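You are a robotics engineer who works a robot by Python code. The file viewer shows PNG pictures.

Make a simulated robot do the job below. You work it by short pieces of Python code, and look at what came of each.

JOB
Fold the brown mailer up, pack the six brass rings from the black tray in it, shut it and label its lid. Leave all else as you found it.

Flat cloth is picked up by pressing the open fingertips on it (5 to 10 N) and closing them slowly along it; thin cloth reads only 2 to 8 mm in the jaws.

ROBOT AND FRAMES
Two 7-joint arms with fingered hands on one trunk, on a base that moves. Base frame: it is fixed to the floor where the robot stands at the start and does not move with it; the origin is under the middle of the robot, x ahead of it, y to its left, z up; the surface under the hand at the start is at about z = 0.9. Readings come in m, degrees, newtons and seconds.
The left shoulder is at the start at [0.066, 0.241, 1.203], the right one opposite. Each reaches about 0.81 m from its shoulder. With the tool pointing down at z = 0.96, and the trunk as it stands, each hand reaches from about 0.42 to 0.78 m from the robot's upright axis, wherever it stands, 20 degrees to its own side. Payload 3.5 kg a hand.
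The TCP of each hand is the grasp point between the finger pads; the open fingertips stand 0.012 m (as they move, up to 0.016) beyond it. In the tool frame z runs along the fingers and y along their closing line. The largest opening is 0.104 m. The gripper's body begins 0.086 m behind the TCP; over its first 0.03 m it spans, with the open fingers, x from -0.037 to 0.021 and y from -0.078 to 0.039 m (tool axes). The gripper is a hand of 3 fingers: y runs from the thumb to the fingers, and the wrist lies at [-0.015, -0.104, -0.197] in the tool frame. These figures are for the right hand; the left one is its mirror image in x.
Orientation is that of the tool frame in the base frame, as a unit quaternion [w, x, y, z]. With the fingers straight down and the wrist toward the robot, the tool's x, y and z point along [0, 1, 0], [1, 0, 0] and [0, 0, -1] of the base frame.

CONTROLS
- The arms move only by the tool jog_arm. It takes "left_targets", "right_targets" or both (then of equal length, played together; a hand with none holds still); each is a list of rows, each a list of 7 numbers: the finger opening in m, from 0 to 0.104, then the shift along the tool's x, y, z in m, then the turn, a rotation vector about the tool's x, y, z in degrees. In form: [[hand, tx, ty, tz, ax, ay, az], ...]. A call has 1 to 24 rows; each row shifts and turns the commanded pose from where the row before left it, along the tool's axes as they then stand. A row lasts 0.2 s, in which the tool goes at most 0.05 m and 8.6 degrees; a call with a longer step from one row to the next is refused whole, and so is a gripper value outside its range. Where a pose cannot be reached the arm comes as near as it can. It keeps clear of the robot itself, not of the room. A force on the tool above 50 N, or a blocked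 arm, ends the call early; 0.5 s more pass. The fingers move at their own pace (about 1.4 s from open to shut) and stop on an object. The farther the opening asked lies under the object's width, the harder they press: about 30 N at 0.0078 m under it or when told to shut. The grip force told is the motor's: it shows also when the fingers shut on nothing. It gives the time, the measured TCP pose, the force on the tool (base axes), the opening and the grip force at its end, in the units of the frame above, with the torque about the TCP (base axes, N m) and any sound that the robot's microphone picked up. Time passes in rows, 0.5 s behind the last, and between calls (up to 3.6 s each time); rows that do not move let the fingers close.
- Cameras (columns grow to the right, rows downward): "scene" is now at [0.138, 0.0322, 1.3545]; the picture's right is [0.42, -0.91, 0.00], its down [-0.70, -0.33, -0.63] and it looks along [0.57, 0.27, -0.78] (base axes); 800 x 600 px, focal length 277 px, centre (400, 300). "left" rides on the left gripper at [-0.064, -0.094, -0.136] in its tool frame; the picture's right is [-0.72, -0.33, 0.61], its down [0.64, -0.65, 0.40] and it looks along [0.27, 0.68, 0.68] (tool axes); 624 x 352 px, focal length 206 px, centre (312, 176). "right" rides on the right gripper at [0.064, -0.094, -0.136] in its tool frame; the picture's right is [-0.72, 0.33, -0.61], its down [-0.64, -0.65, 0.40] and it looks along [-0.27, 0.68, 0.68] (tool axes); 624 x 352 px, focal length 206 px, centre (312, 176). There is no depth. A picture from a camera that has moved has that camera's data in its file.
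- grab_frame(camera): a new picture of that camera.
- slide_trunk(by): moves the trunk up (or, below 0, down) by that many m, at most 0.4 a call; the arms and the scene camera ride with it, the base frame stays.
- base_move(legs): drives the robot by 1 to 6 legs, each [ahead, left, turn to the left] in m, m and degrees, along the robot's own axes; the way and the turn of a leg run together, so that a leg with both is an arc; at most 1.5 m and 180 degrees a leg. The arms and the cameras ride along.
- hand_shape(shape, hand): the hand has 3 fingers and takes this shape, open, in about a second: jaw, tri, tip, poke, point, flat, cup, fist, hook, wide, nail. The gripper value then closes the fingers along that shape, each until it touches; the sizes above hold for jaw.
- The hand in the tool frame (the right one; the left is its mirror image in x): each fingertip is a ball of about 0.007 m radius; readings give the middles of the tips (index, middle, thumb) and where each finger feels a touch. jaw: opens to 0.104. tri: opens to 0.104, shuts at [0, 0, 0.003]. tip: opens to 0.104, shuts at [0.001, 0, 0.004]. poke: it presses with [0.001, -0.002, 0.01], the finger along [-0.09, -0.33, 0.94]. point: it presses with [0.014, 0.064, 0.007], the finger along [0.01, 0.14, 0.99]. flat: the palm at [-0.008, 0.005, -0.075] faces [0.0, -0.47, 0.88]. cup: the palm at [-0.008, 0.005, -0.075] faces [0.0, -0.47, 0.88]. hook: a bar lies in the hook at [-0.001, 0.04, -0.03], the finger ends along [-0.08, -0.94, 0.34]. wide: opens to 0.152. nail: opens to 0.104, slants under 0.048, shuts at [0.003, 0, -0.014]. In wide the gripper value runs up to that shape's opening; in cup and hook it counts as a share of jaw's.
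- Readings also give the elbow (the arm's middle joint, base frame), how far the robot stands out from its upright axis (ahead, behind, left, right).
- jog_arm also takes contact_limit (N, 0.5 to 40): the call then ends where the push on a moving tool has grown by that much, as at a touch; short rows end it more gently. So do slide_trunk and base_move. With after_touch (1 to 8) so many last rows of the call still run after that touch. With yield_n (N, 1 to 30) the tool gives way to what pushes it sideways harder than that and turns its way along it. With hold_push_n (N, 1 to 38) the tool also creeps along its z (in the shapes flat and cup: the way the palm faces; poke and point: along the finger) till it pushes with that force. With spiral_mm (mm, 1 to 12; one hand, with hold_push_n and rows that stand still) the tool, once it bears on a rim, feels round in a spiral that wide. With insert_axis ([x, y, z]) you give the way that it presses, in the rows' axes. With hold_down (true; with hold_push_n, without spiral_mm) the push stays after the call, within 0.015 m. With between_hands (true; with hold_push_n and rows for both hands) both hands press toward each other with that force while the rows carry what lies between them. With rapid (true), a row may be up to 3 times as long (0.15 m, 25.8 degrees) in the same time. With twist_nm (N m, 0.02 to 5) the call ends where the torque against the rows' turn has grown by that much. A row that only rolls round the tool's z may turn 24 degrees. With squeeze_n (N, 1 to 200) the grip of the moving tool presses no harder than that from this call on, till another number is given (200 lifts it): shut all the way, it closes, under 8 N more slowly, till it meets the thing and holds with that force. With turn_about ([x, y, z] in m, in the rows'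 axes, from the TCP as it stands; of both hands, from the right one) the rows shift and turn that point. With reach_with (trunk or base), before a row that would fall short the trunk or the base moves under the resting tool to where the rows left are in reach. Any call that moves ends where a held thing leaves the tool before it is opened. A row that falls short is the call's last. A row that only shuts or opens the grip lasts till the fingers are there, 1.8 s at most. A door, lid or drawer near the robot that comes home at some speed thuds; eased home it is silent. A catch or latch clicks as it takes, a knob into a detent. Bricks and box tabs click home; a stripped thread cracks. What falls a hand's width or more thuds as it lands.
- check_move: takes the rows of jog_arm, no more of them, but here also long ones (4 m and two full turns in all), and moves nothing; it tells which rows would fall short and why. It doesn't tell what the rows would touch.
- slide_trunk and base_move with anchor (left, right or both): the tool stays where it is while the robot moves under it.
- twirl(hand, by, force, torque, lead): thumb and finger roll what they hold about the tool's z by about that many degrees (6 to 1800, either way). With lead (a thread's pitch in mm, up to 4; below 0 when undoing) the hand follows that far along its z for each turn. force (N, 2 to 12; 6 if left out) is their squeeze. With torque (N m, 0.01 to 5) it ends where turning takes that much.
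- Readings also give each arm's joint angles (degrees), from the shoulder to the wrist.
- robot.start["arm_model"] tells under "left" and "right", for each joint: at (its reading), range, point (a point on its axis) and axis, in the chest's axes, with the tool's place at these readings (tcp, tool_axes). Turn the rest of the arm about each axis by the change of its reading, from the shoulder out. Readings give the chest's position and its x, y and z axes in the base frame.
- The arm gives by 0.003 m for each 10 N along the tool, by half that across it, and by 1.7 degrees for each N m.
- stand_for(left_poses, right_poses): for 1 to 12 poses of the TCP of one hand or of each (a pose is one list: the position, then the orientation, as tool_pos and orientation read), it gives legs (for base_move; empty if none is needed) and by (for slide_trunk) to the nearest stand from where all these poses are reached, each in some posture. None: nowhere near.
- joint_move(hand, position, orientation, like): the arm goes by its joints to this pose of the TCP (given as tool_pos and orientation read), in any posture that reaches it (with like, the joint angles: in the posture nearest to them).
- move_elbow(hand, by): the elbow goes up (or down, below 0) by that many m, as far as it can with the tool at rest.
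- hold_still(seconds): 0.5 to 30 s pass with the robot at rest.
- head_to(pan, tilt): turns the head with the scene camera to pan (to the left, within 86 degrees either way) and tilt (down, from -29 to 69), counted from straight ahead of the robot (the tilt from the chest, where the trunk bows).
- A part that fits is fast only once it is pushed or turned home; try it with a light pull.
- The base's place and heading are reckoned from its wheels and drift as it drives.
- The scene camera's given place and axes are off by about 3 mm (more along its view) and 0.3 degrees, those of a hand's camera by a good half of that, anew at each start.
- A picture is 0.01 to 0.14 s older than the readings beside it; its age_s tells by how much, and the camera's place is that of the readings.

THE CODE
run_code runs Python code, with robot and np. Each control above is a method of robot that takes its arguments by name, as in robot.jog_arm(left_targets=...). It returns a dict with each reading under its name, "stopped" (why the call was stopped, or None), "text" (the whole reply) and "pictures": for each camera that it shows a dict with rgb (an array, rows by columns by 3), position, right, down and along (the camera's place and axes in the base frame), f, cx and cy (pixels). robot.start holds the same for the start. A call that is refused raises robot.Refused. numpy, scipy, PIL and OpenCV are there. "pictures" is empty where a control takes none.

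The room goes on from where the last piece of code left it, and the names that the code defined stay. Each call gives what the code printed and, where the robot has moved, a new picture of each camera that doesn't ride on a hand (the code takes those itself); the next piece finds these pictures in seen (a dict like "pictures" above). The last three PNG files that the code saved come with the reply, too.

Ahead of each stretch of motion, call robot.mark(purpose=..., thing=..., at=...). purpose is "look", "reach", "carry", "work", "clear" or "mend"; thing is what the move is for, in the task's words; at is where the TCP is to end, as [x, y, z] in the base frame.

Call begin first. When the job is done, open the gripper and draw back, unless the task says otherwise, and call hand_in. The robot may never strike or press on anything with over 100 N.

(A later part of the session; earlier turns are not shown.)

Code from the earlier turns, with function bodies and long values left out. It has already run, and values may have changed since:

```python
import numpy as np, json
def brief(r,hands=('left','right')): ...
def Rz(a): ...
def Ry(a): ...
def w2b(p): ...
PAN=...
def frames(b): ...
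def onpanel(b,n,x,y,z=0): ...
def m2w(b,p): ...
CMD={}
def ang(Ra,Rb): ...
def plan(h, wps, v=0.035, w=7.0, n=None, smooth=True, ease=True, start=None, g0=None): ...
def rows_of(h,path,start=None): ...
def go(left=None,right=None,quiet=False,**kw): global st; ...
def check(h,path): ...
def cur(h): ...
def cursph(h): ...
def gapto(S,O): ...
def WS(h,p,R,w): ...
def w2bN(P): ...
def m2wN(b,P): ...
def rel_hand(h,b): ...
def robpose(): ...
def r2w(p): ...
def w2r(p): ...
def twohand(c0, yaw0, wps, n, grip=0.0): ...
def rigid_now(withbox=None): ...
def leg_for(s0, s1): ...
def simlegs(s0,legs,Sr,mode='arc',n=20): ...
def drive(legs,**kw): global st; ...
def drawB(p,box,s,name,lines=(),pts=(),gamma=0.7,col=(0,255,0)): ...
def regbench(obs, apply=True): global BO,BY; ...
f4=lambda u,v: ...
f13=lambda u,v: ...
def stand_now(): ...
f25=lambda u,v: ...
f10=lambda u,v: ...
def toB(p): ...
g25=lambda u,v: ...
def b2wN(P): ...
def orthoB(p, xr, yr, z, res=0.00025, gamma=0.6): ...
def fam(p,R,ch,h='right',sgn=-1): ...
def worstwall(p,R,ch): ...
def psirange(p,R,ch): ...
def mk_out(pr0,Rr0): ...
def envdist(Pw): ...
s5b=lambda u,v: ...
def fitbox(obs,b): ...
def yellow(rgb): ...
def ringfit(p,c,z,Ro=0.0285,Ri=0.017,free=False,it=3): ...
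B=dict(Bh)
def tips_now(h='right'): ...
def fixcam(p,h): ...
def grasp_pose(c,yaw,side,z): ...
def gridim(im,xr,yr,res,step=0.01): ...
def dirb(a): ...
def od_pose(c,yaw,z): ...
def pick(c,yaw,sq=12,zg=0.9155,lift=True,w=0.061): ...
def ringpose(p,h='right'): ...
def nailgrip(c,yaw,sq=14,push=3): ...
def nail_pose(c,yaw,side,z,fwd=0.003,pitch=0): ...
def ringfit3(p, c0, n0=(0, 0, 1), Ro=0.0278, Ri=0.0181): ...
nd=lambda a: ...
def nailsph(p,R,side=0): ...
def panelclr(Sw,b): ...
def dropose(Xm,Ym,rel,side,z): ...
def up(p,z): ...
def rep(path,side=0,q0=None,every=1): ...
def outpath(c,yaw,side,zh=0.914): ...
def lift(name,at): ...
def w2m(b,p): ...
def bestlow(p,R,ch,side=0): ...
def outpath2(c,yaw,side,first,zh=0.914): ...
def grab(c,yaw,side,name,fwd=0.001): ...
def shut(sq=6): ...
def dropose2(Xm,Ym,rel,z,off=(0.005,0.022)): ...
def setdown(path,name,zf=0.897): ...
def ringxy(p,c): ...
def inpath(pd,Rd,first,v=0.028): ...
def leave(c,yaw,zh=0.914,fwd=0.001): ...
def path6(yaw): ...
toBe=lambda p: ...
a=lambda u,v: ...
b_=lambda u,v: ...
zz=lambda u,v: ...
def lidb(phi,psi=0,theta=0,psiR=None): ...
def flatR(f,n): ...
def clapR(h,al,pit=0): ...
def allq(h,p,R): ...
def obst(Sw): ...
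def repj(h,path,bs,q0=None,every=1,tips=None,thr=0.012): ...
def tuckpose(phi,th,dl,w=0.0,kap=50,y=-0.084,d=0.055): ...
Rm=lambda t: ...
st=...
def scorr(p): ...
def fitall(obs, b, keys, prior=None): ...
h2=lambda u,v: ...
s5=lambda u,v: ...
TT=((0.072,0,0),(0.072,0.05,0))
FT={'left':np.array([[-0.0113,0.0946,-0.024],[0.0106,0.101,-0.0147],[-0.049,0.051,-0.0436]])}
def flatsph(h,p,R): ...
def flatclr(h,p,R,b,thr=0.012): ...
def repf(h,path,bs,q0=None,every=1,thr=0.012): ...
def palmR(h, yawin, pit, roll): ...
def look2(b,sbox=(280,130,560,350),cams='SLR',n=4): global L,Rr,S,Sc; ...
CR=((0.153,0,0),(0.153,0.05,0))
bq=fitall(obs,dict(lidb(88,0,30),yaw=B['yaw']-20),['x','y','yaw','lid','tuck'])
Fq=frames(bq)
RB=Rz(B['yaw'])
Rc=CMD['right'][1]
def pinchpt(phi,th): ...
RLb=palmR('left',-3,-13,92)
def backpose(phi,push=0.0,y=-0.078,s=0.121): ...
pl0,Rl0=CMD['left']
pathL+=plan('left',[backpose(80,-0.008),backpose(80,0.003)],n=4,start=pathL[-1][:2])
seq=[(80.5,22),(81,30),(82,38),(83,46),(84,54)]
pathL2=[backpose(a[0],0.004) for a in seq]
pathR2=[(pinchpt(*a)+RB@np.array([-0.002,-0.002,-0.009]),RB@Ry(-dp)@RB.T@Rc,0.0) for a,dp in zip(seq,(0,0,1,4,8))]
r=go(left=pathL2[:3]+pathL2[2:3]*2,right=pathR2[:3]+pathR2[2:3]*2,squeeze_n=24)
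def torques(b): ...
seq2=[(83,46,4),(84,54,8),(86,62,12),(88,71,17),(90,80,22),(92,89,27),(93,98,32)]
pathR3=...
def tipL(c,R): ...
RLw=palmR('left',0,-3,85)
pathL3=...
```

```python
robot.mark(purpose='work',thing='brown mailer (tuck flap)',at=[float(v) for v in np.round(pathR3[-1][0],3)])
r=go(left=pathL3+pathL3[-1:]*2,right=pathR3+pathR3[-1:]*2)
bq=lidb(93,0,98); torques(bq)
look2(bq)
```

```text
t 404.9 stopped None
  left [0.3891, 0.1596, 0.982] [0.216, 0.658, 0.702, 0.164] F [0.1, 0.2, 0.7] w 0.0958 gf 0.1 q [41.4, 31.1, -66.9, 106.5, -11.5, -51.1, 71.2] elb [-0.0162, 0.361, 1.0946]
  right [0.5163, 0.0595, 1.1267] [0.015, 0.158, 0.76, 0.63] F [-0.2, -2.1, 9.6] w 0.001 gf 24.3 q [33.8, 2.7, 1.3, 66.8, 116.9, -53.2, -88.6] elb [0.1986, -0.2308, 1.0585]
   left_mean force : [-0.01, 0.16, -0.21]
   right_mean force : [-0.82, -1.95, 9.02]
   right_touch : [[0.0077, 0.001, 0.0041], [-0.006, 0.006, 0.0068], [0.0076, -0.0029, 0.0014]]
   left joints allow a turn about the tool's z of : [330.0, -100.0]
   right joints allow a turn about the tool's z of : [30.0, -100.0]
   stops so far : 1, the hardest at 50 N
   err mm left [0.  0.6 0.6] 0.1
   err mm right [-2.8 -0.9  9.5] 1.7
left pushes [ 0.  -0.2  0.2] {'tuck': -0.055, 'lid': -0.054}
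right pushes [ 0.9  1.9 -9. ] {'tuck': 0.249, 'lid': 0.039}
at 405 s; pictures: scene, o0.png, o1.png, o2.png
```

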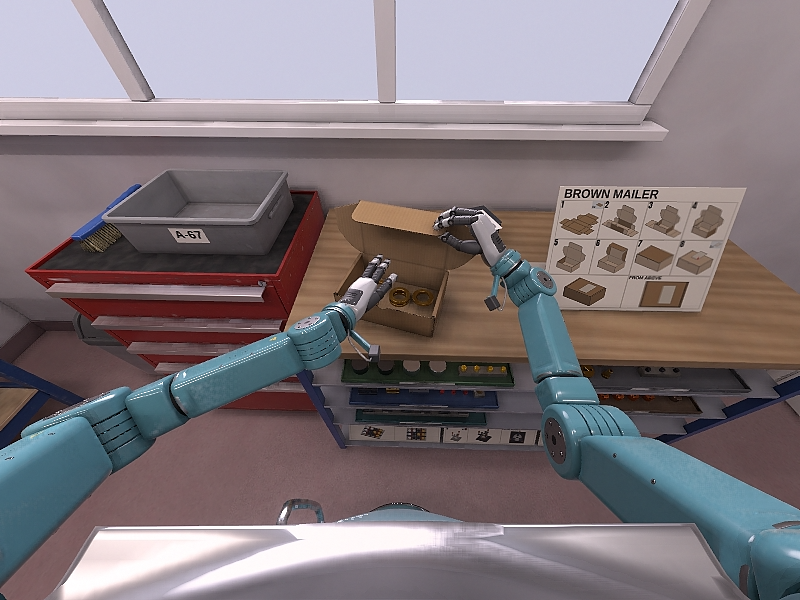

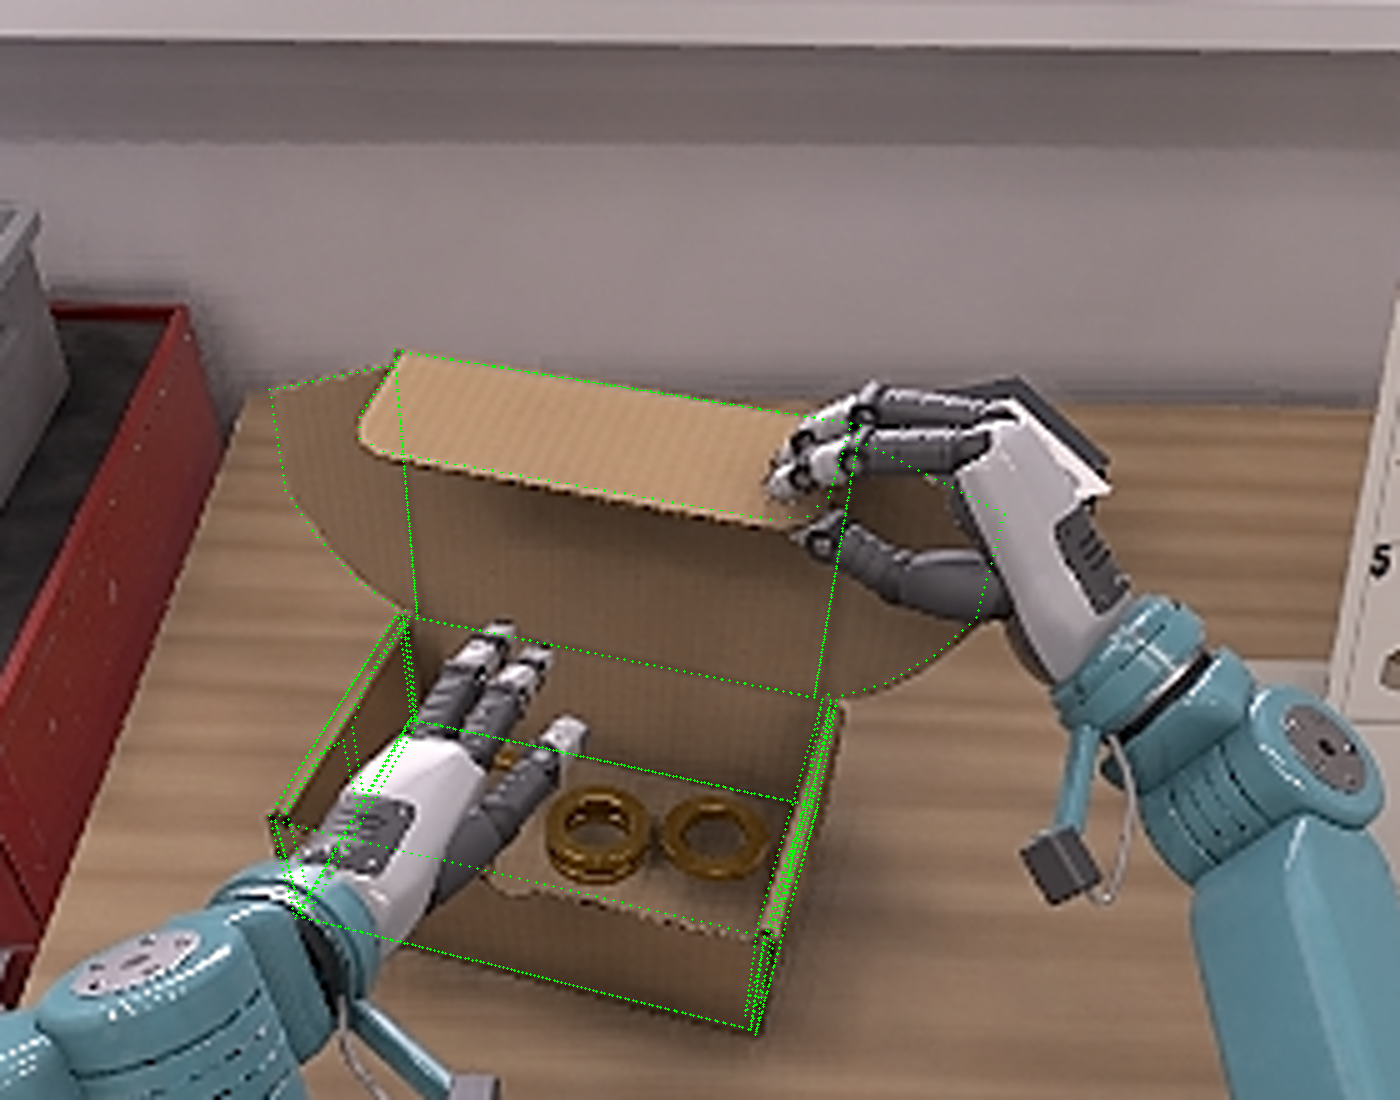

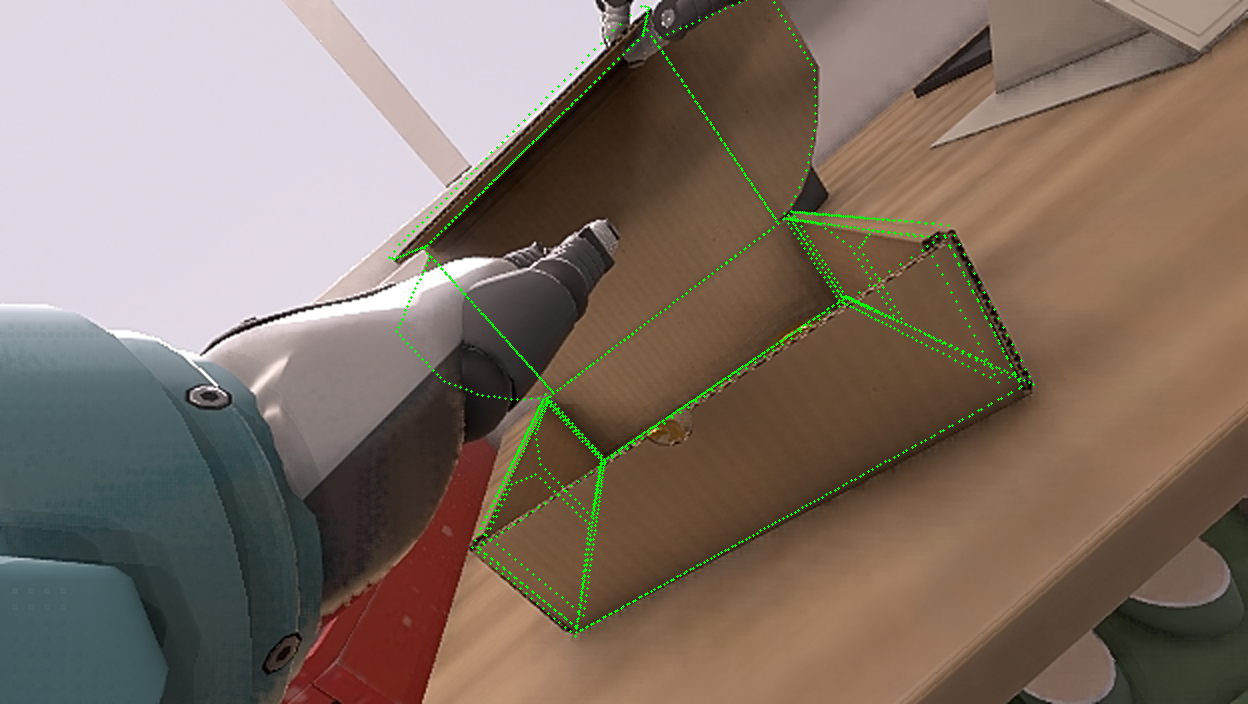

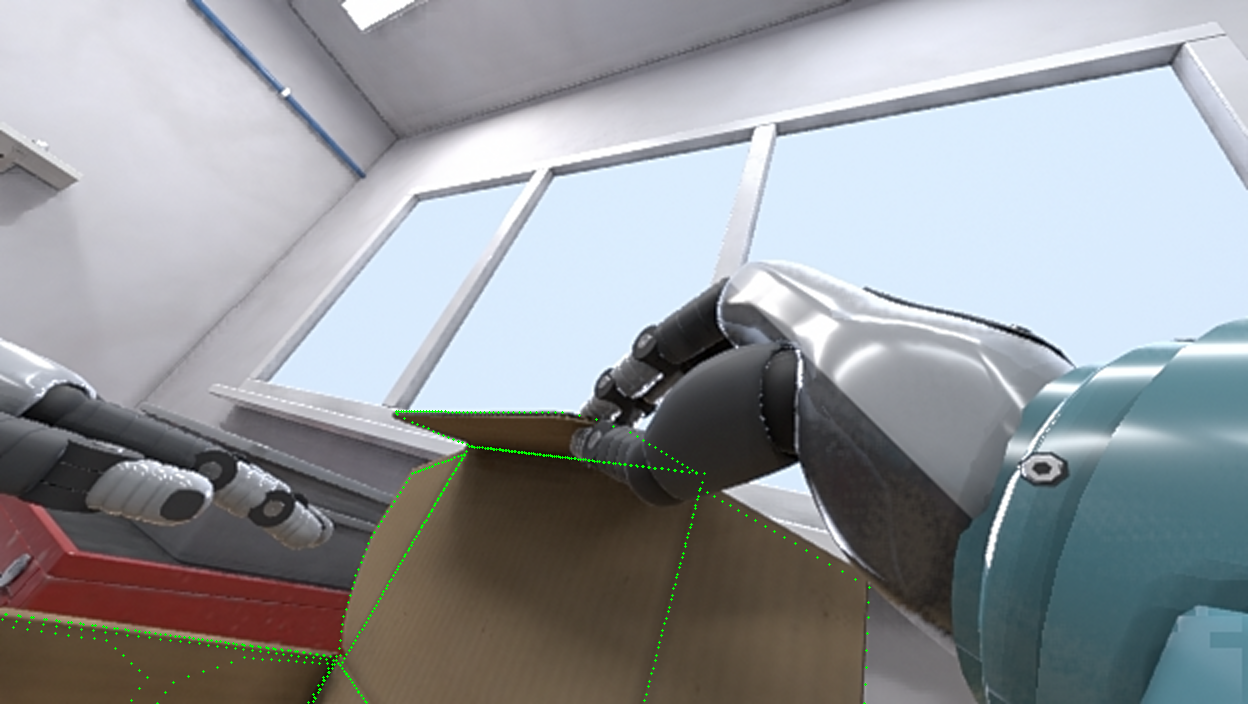

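```python
bq=lidb(93,0,100)
RLh=palmR('left',2,38,88)
Cp=np.array([0.06,-0.10,0]); dy=robpose()[1]-B['yaw']; print(dy)
def rotb(b,a):
    c=m2w(b,Cp); o=c+Rz(a)@(m2w(b,[0,0,0])-c); return dict(b,x=o[0],y=o[1],yaw=b['yaw']+a)
def hookpose(a,X=-0.0605,z=0.062):
    b=rotb(B,a); R=Rz(a*0.5)@RLh
    return (m2w(b,[X,0.082,z])-R@FT['left'][1],R,0.104)
pathA=plan('left',[hookpose(0,-0.03,0.10),hookpose(0,-0.047,0.062)],v=0.035,w=8)
angs=[1,4,8,12,15.5,dy+0.8]
pathB=[hookpose(a) for a in angs]
qq=repf('left',pathA,bq); repf('left',pathB,[rotb(bq,a) for a in angs],q0=qq[-1]); check('left',pathA+pathB)
print(np.round(w2r(m2w(rotb(B,dy),[0,0,0])),3),np.round(w2b(m2w(rotb(B,dy),[-0.08,0,0])),3))
```

```text
17.22784700583644
0 [-0.004  0.039  0.145] [45, 33, -68, 108, -3, -54, 68] 36 [] bench 0.2
1 [-0.003  0.054  0.142] [50, 35, -68, 109, 11, -58, 61] 35 [] bench 0.222
2 [-0.006  0.066  0.135] [56, 37, -69, 108, 23, -61, 57] 35 [] bench 0.242
3 [-0.011  0.074  0.126] [59, 36, -68, 106, 34, -66, 51] 37 [] chest 0.248
4 [-0.019  0.08   0.114] [61, 35, -67, 104, 42, -71, 46] 40 [] chest 0.249
5 [-0.028  0.082  0.102] [64, 34, -67, 100, 49, -77, 43] 38 [] chest 0.25
6 [-0.041  0.082  0.079] [61, 35, -67, 101, 48, -76, 43] 38 [] chest 0.241
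7 [-0.047  0.082  0.062] [59, 35, -68, 101, 46, -74, 43] 40 ['fing-front:4'] chest 0.233
0 [-0.064  0.08   0.062] [57, 37, -68, 106, 44, -76, 46] 38 ['fing-front:-4'] chest 0.241
1 [-0.073  0.073  0.062] [57, 37, -68, 108, 43, -78, 50] 35 ['fing-front:-4'] chest 0.25
2 [-0.085  0.063  0.062] [57, 36, -70, 112, 40, -80, 55] 32 ['fing-front:-4'] bench 0.254
3 [-0.096  0.053  0.062] [57, 35, -72, 114, 38, -83, 61] 29 ['fing-front:-4'] bench 0.258
4 [-0.105  0.043  0.062] [57, 34, -73, 116, 37, -85, 65] 27 ['fing-front:-4'] bench 0.262
5 [-0.111  0.036  0.062] [57, 33, -75, 117, 36, -87, 68] 26 ['fing-front:-4'] bench 0.266
check left every row is in reach
left fingertips at the last pose, as now bent (base frame): [[0.363, 0.157, 0.973], [0.367, 0.181, 0.966], [0.334, 0.123, 1.003]]
[ 0.574 -0.003  0.9  ] [ 0.04  -0.299  0.9  ]
at 405 s; pictures: scene
```

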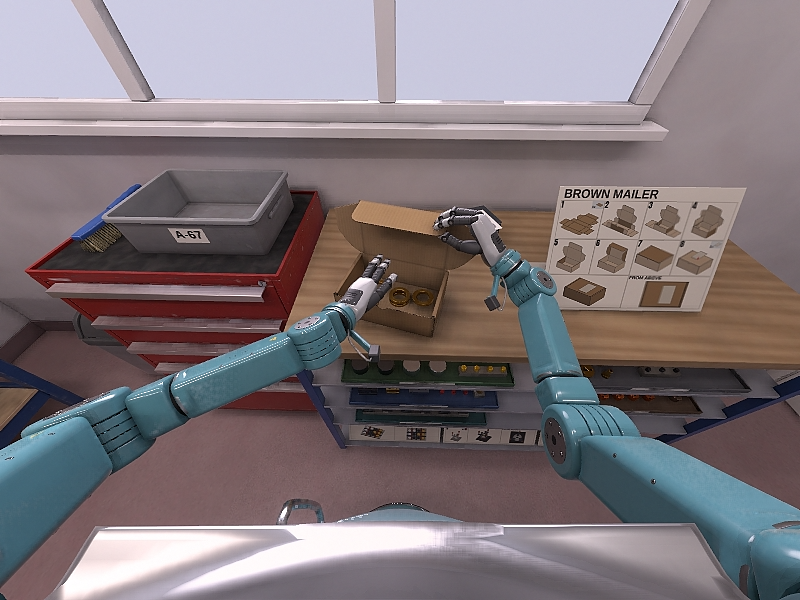

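```python
import inspect, linecache
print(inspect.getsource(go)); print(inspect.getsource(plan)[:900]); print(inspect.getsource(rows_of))
bq=lidb(93,0,100)
look2(bq)
brief(st)
print(Cp, CMD['left'][0], cur('left')[0], CMD['right'][0], cur('right')[0])
```

```text
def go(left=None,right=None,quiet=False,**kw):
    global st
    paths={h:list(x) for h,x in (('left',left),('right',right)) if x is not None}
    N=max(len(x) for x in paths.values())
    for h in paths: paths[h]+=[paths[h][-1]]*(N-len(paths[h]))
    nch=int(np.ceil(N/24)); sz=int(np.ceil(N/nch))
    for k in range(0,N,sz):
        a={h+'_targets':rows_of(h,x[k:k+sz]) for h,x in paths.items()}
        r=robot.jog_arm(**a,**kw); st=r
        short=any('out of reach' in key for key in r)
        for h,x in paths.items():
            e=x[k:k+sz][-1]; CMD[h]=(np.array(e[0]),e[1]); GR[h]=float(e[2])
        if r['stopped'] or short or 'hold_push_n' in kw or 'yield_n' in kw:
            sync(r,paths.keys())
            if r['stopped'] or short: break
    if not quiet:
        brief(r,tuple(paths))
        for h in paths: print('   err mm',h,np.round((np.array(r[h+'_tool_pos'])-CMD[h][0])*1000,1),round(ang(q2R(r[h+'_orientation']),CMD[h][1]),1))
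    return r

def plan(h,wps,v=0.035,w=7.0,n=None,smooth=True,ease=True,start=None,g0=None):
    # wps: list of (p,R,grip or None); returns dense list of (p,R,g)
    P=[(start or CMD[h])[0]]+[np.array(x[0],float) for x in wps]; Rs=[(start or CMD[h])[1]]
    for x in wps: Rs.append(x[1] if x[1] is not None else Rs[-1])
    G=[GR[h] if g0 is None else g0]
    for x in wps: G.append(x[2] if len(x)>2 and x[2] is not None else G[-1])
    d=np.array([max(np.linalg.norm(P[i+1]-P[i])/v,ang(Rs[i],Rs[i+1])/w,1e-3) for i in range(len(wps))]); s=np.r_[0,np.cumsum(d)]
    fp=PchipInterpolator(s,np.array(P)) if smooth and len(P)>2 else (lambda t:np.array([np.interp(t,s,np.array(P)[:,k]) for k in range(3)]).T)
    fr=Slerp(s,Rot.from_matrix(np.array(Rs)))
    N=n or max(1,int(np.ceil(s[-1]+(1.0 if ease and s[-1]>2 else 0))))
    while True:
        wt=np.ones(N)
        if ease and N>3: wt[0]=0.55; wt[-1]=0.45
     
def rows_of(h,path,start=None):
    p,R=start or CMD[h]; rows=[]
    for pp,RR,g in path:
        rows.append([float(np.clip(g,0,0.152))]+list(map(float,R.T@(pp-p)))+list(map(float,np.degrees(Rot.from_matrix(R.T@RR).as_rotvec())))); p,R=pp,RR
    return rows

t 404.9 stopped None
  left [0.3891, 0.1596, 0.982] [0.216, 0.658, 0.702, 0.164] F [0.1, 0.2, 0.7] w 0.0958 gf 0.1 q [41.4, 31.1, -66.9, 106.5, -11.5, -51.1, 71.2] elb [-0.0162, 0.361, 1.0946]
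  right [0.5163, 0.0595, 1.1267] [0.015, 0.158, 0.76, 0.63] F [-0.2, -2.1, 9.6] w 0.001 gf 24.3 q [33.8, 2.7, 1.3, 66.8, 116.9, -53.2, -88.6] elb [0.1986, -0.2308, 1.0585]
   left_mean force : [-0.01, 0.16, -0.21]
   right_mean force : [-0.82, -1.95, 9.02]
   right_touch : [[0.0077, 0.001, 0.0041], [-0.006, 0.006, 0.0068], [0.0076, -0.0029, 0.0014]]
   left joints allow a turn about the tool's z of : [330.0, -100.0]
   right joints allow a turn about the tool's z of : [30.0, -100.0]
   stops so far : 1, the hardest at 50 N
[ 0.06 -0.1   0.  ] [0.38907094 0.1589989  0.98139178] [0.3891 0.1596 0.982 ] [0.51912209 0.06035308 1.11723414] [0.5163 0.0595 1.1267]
at 405 s; pictures: o0.png, o1.png, o2.png
```

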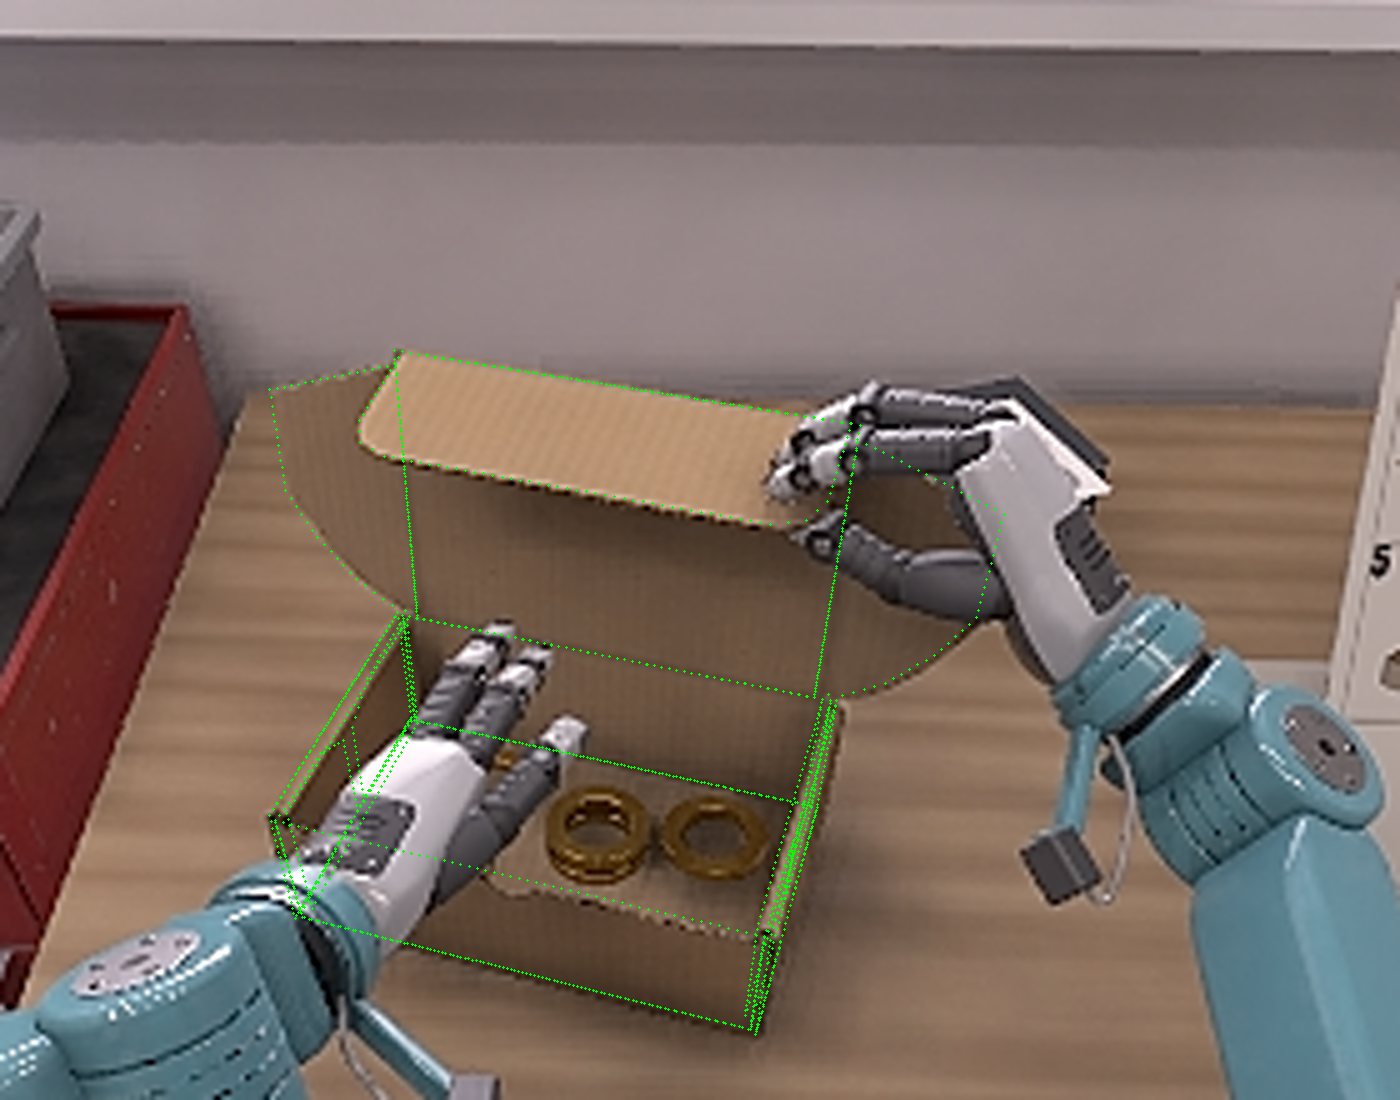

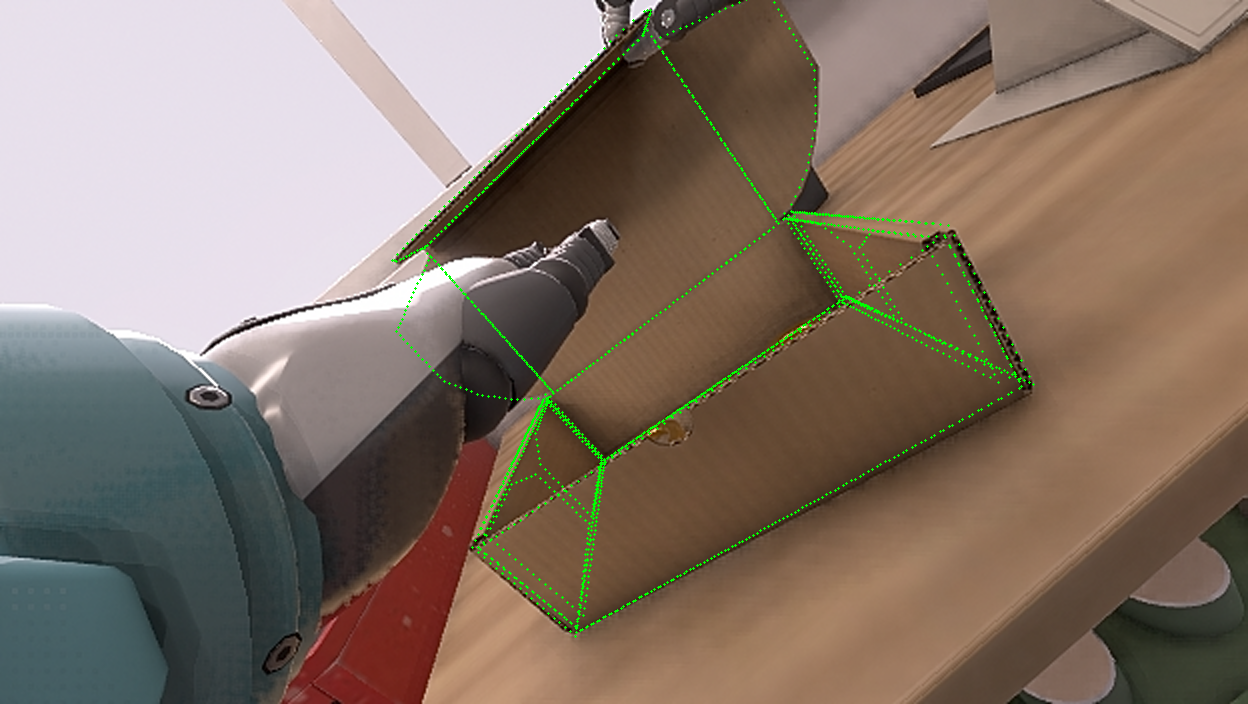

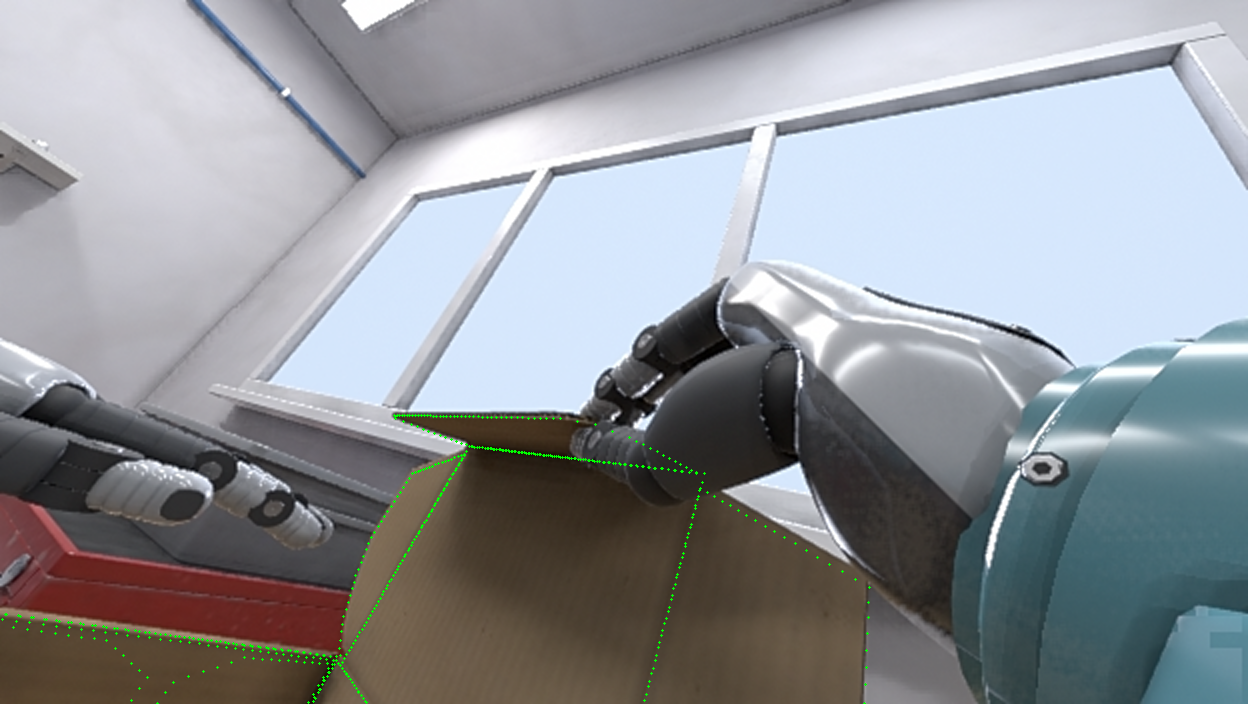

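```python
robot.mark(purpose='mend',thing='brown mailer',at=[float(x) for x in pathB[-1][0]])
r=go(left=pathA)
look2(bq,cams='SL')
print([np.round(w2m(B,t),4) for t in tips_now('left')])
```

```text
t 407.0 stopped None
  left [0.3214, 0.2147, 0.9651] [-0.049, 0.694, 0.715, -0.071] F [0.8, 1.2, -0.9] w 0.0958 gf 0.0 q [61.1, 35.7, -71.1, 101.2, 46.7, -72.8, 45.1] elb [0.0262, 0.3972, 1.1716]
   right_touch : [[0.0046, 0.0029, 0.0052], [-0.01, 0.0087, 0.0092], [0.0067, -0.0016, 0.0002]]
   left joints allow a turn about the tool's z of : [110.0, -130.0]
   stops so far : 1, the hardest at 50 N
   err mm left [ 0.  -0.1 -0.1] 0.2
[array([-0.05  ,  0.0607,  0.073 ]), array([-0.041 ,  0.0824,  0.066 ]), array([-0.0852,  0.0322,  0.103 ])]
at 407 s; pictures: scene, o0.png, o1.png
```

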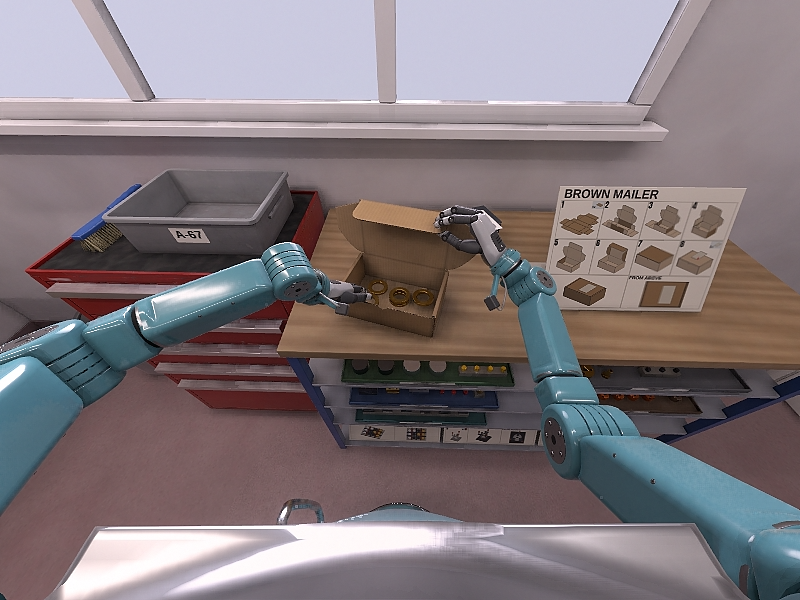

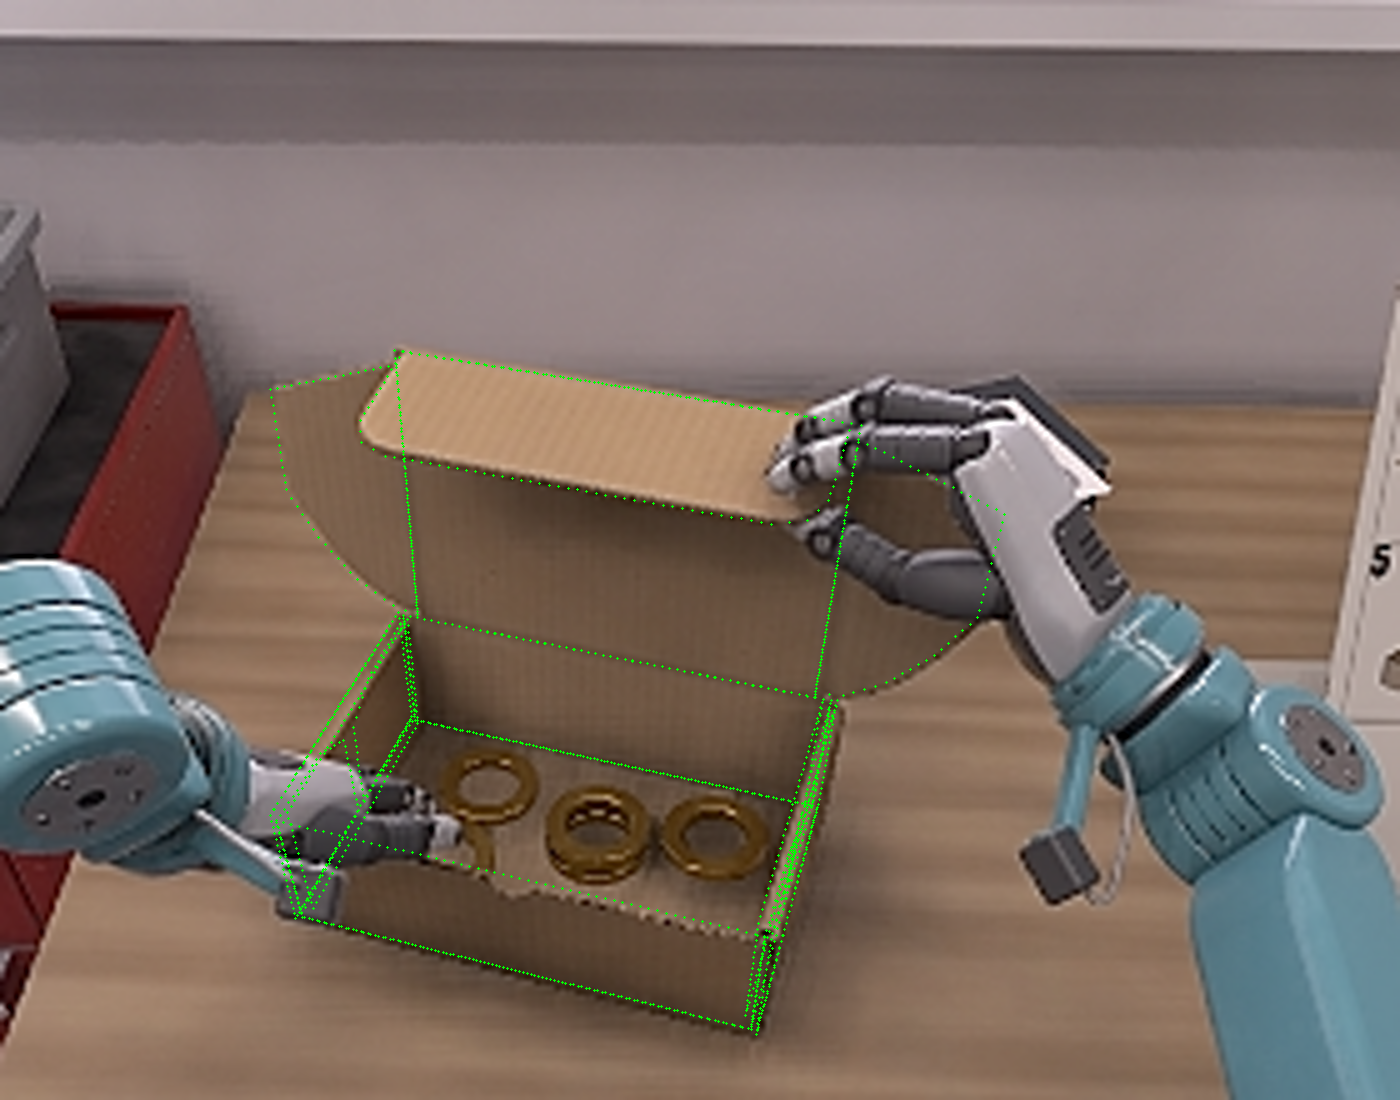

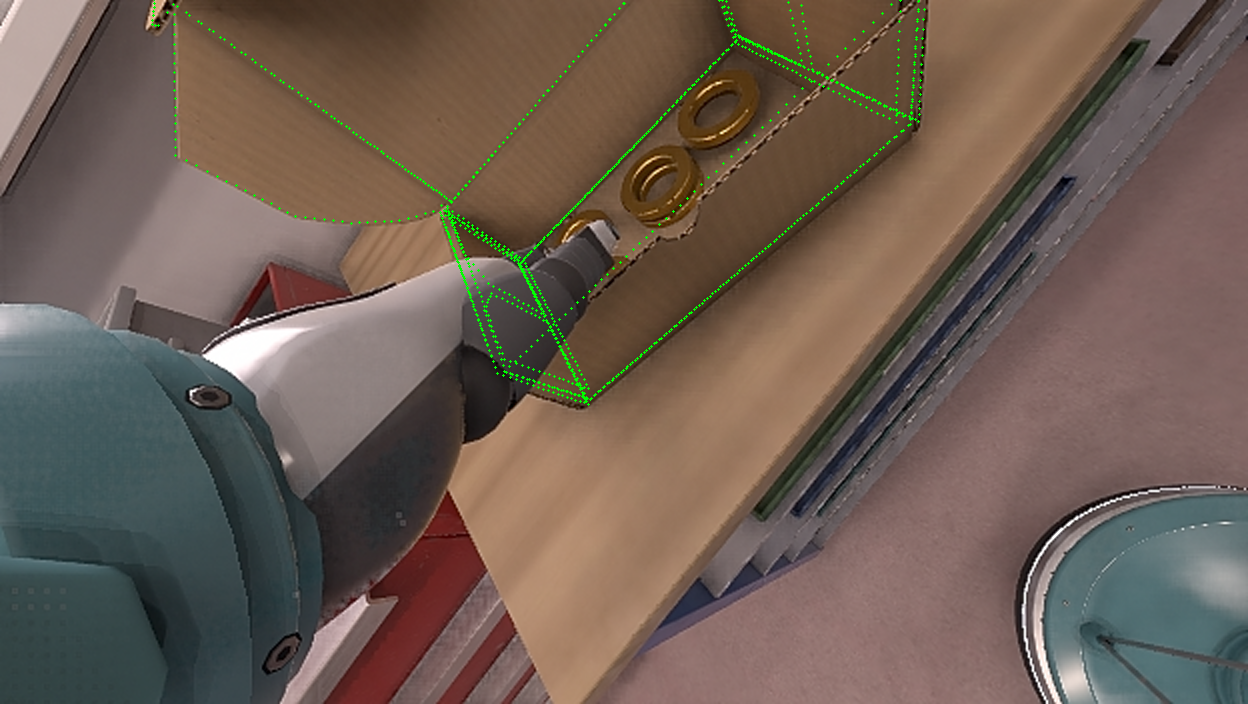

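```python
r=go(left=pathB)
Bold=dict(B)
bexp=rotb(B,dy)
brief(r)
look2(dict(bexp,lid=bq['lid'],tuck=100,wL=0,wR=0))
```

```text
t 408.9 stopped None
  left [0.2678, 0.151, 0.9696] [-0.035, 0.63, 0.773, -0.069] F [5.9, 3.3, 5.4] w 0.0 gf 0.0 q [57.1, 32.6, -74.0, 117.3, 34.8, -87.1, 69.3] elb [0.0255, 0.3796, 1.1504]
   left_touch : [[-0.0114, 0.0932, -0.0238], [0.0123, 0.0945, -0.0253], None]
   right_touch : [[0.0033, 0.0034, 0.0036], [-0.0117, 0.0101, 0.0095], [0.0048, -0.0026, 0.0015]]
   left joints allow a turn about the tool's z of : [220.0, -110.0]
   stops so far : 1, the hardest at 50 N
   err mm left [4.9 0.9 4.4] 1.7
t 408.9 stopped None
  left [0.2678, 0.151, 0.9696] [-0.035, 0.63, 0.773, -0.069] F [5.9, 3.3, 5.4] w 0.0 gf 0.0 q [57.1, 32.6, -74.0, 117.3, 34.8, -87.1, 69.3] elb [0.0255, 0.3796, 1.1504]
  right [0.5169, 0.0581, 1.127] [0.017, 0.156, 0.761, 0.63] F [-0.3, -1.1, 9.9] w 0.0001 gf 24.1 q [33.8, 2.8, 1.3, 66.8, 117.0, -53.4, -88.8] elb [0.1987, -0.2319, 1.0598]
   left_touch : [[-0.0114, 0.0932, -0.0238], [0.0123, 0.0945, -0.0253], None]
   right_touch : [[0.0033, 0.0034, 0.0036], [-0.0117, 0.0101, 0.0095], [0.0048, -0.0026, 0.0015]]
   left joints allow a turn about the tool's z of : [220.0, -110.0]
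   stops so far : 1, the hardest at 50 N
at 409 s; pictures: scene, o0.png, o1.png, o2.png
```

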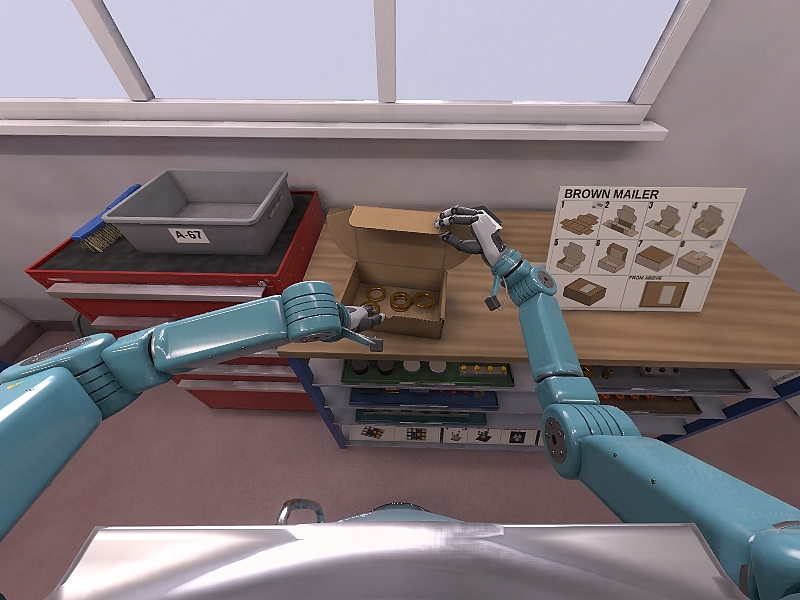

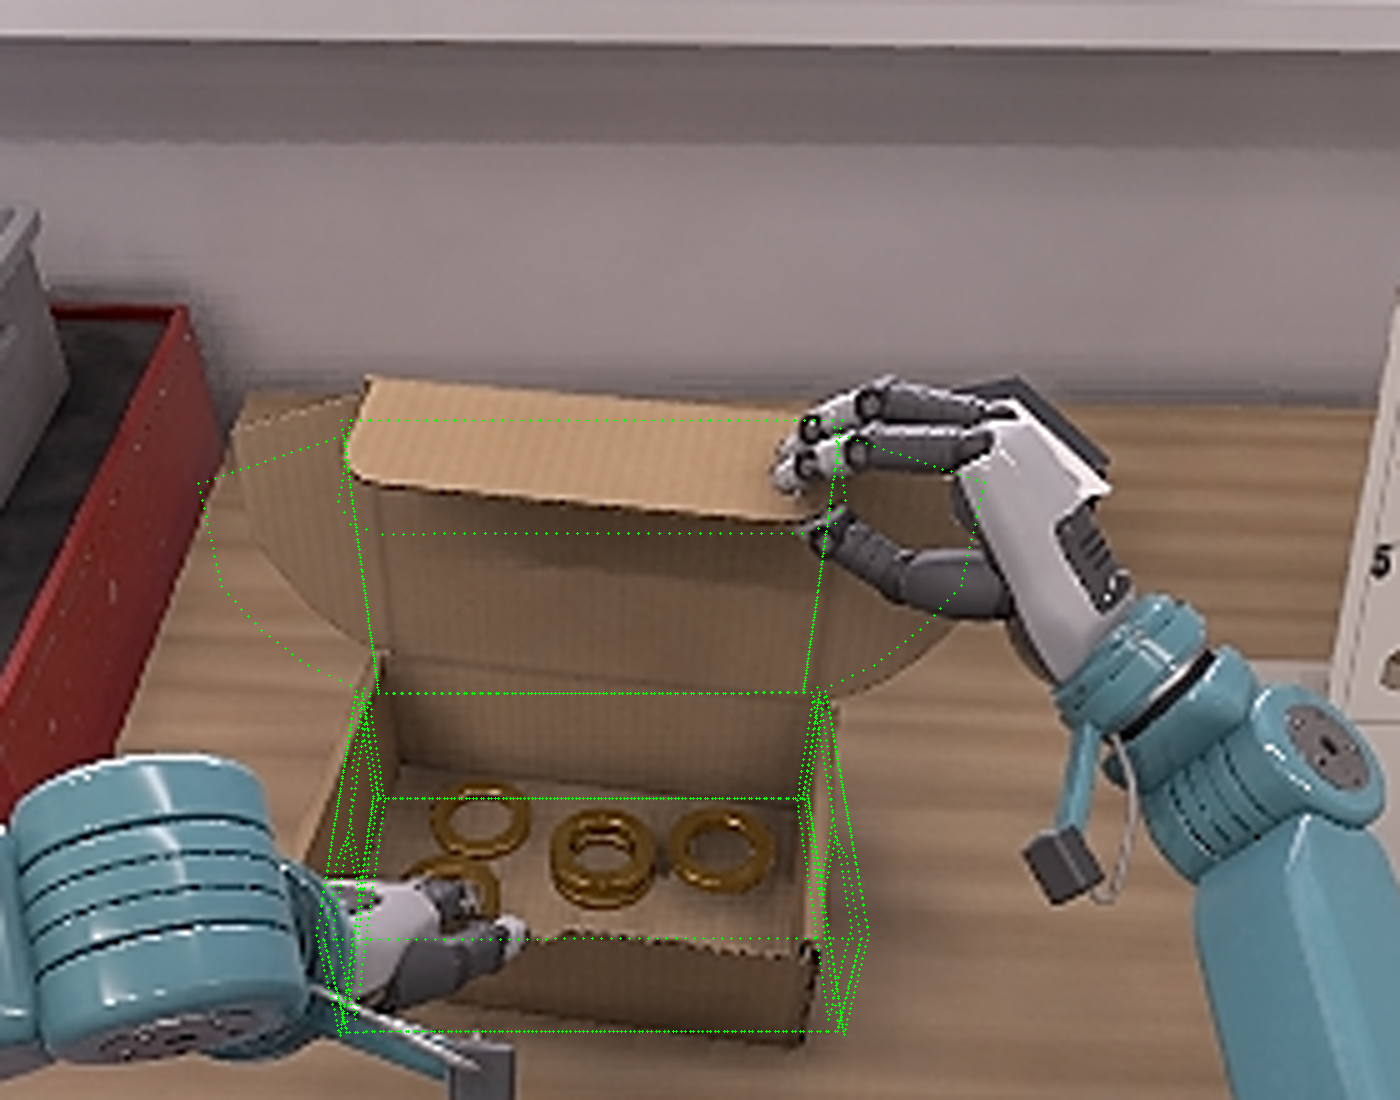

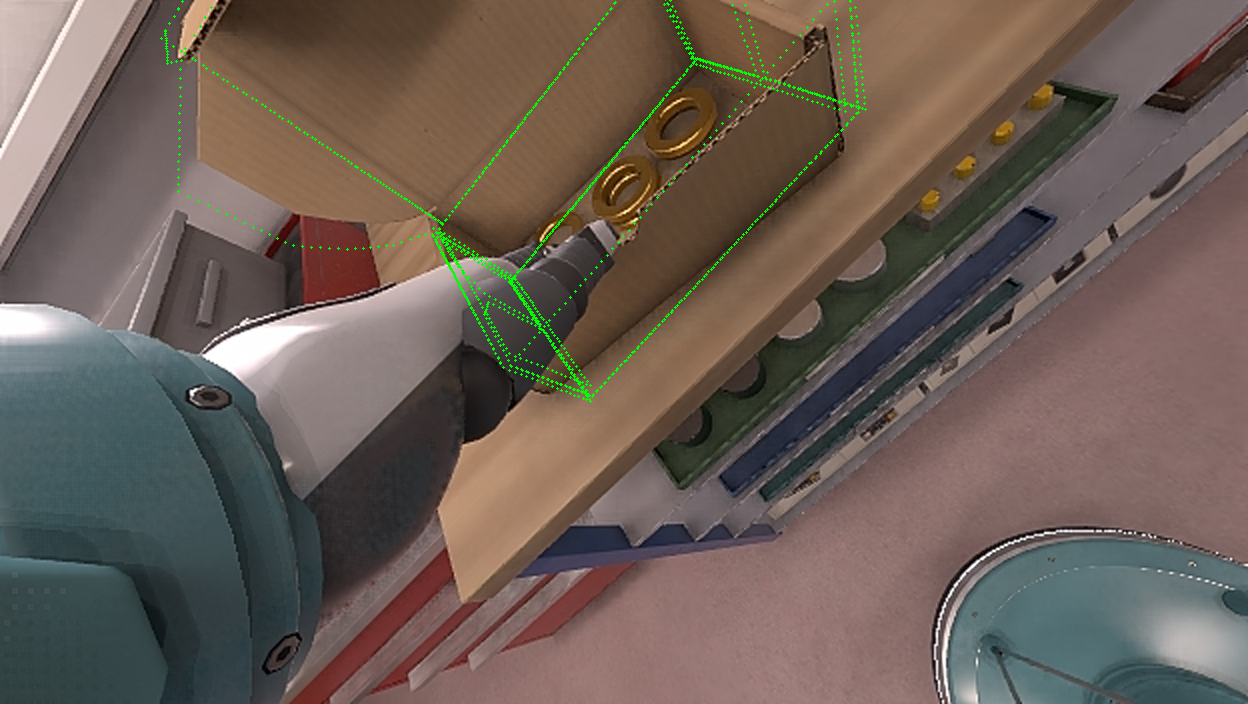

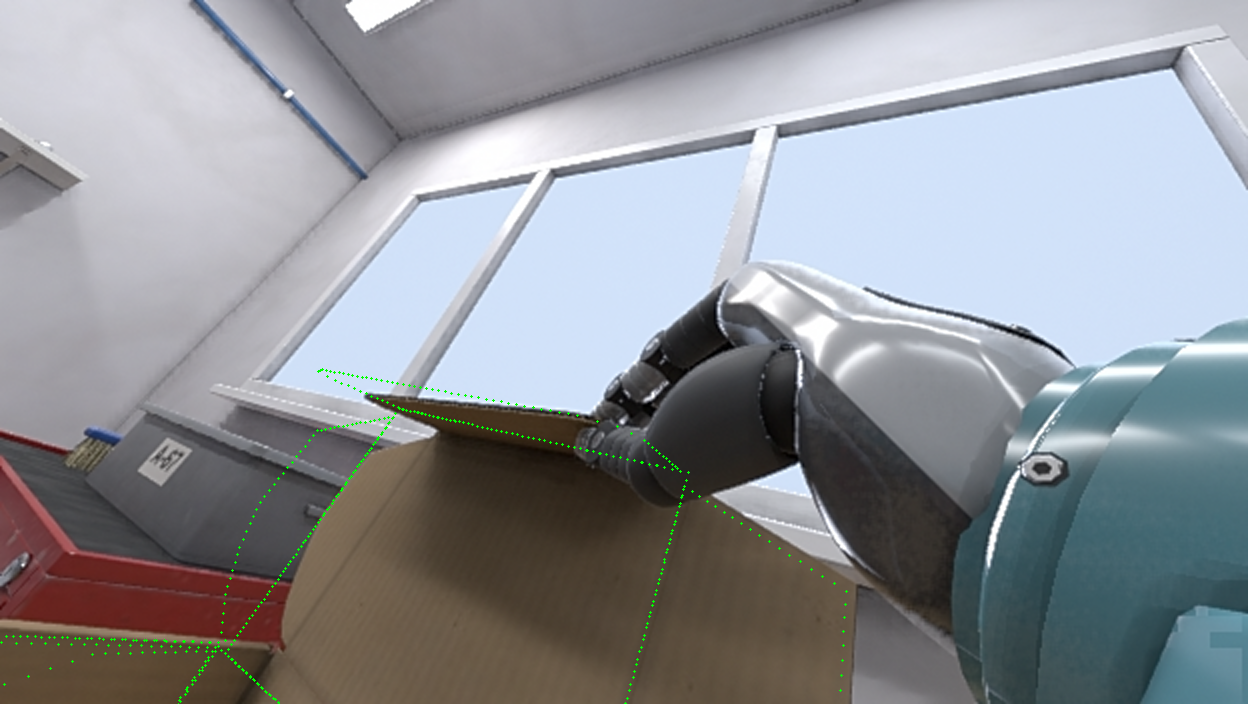

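```python
print(TT,CR)
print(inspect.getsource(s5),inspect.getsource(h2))
for n,(par,H,poly) in PAN.items():
    if n in('lid','wL','wR','tuck','front','oR'): print(n,par,np.round(poly,4).tolist())
print([np.round(w2m(bexp,t),4) for t in tips_now('left')], st['left_fingertips'])
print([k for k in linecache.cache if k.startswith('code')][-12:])
```

```text
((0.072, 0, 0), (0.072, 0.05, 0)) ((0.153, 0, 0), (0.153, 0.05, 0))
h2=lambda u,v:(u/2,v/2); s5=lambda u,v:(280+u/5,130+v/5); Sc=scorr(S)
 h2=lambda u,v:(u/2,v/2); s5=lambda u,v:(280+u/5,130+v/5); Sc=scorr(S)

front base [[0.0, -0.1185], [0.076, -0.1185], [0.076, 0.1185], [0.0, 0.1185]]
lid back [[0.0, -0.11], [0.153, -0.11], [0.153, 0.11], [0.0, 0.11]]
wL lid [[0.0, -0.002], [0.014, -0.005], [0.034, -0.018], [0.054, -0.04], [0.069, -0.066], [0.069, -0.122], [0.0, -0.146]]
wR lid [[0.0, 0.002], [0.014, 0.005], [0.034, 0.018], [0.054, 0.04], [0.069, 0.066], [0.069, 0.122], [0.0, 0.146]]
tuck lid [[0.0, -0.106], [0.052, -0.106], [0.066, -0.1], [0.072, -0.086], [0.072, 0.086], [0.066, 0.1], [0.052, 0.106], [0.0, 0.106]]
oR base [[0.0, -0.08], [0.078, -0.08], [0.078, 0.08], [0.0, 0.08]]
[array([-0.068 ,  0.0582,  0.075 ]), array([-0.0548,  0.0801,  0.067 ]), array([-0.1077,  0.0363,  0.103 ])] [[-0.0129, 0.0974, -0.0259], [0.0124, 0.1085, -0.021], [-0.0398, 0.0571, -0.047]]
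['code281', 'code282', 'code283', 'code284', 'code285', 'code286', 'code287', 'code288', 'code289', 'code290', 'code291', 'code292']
at 409 s; pictures: scene
```

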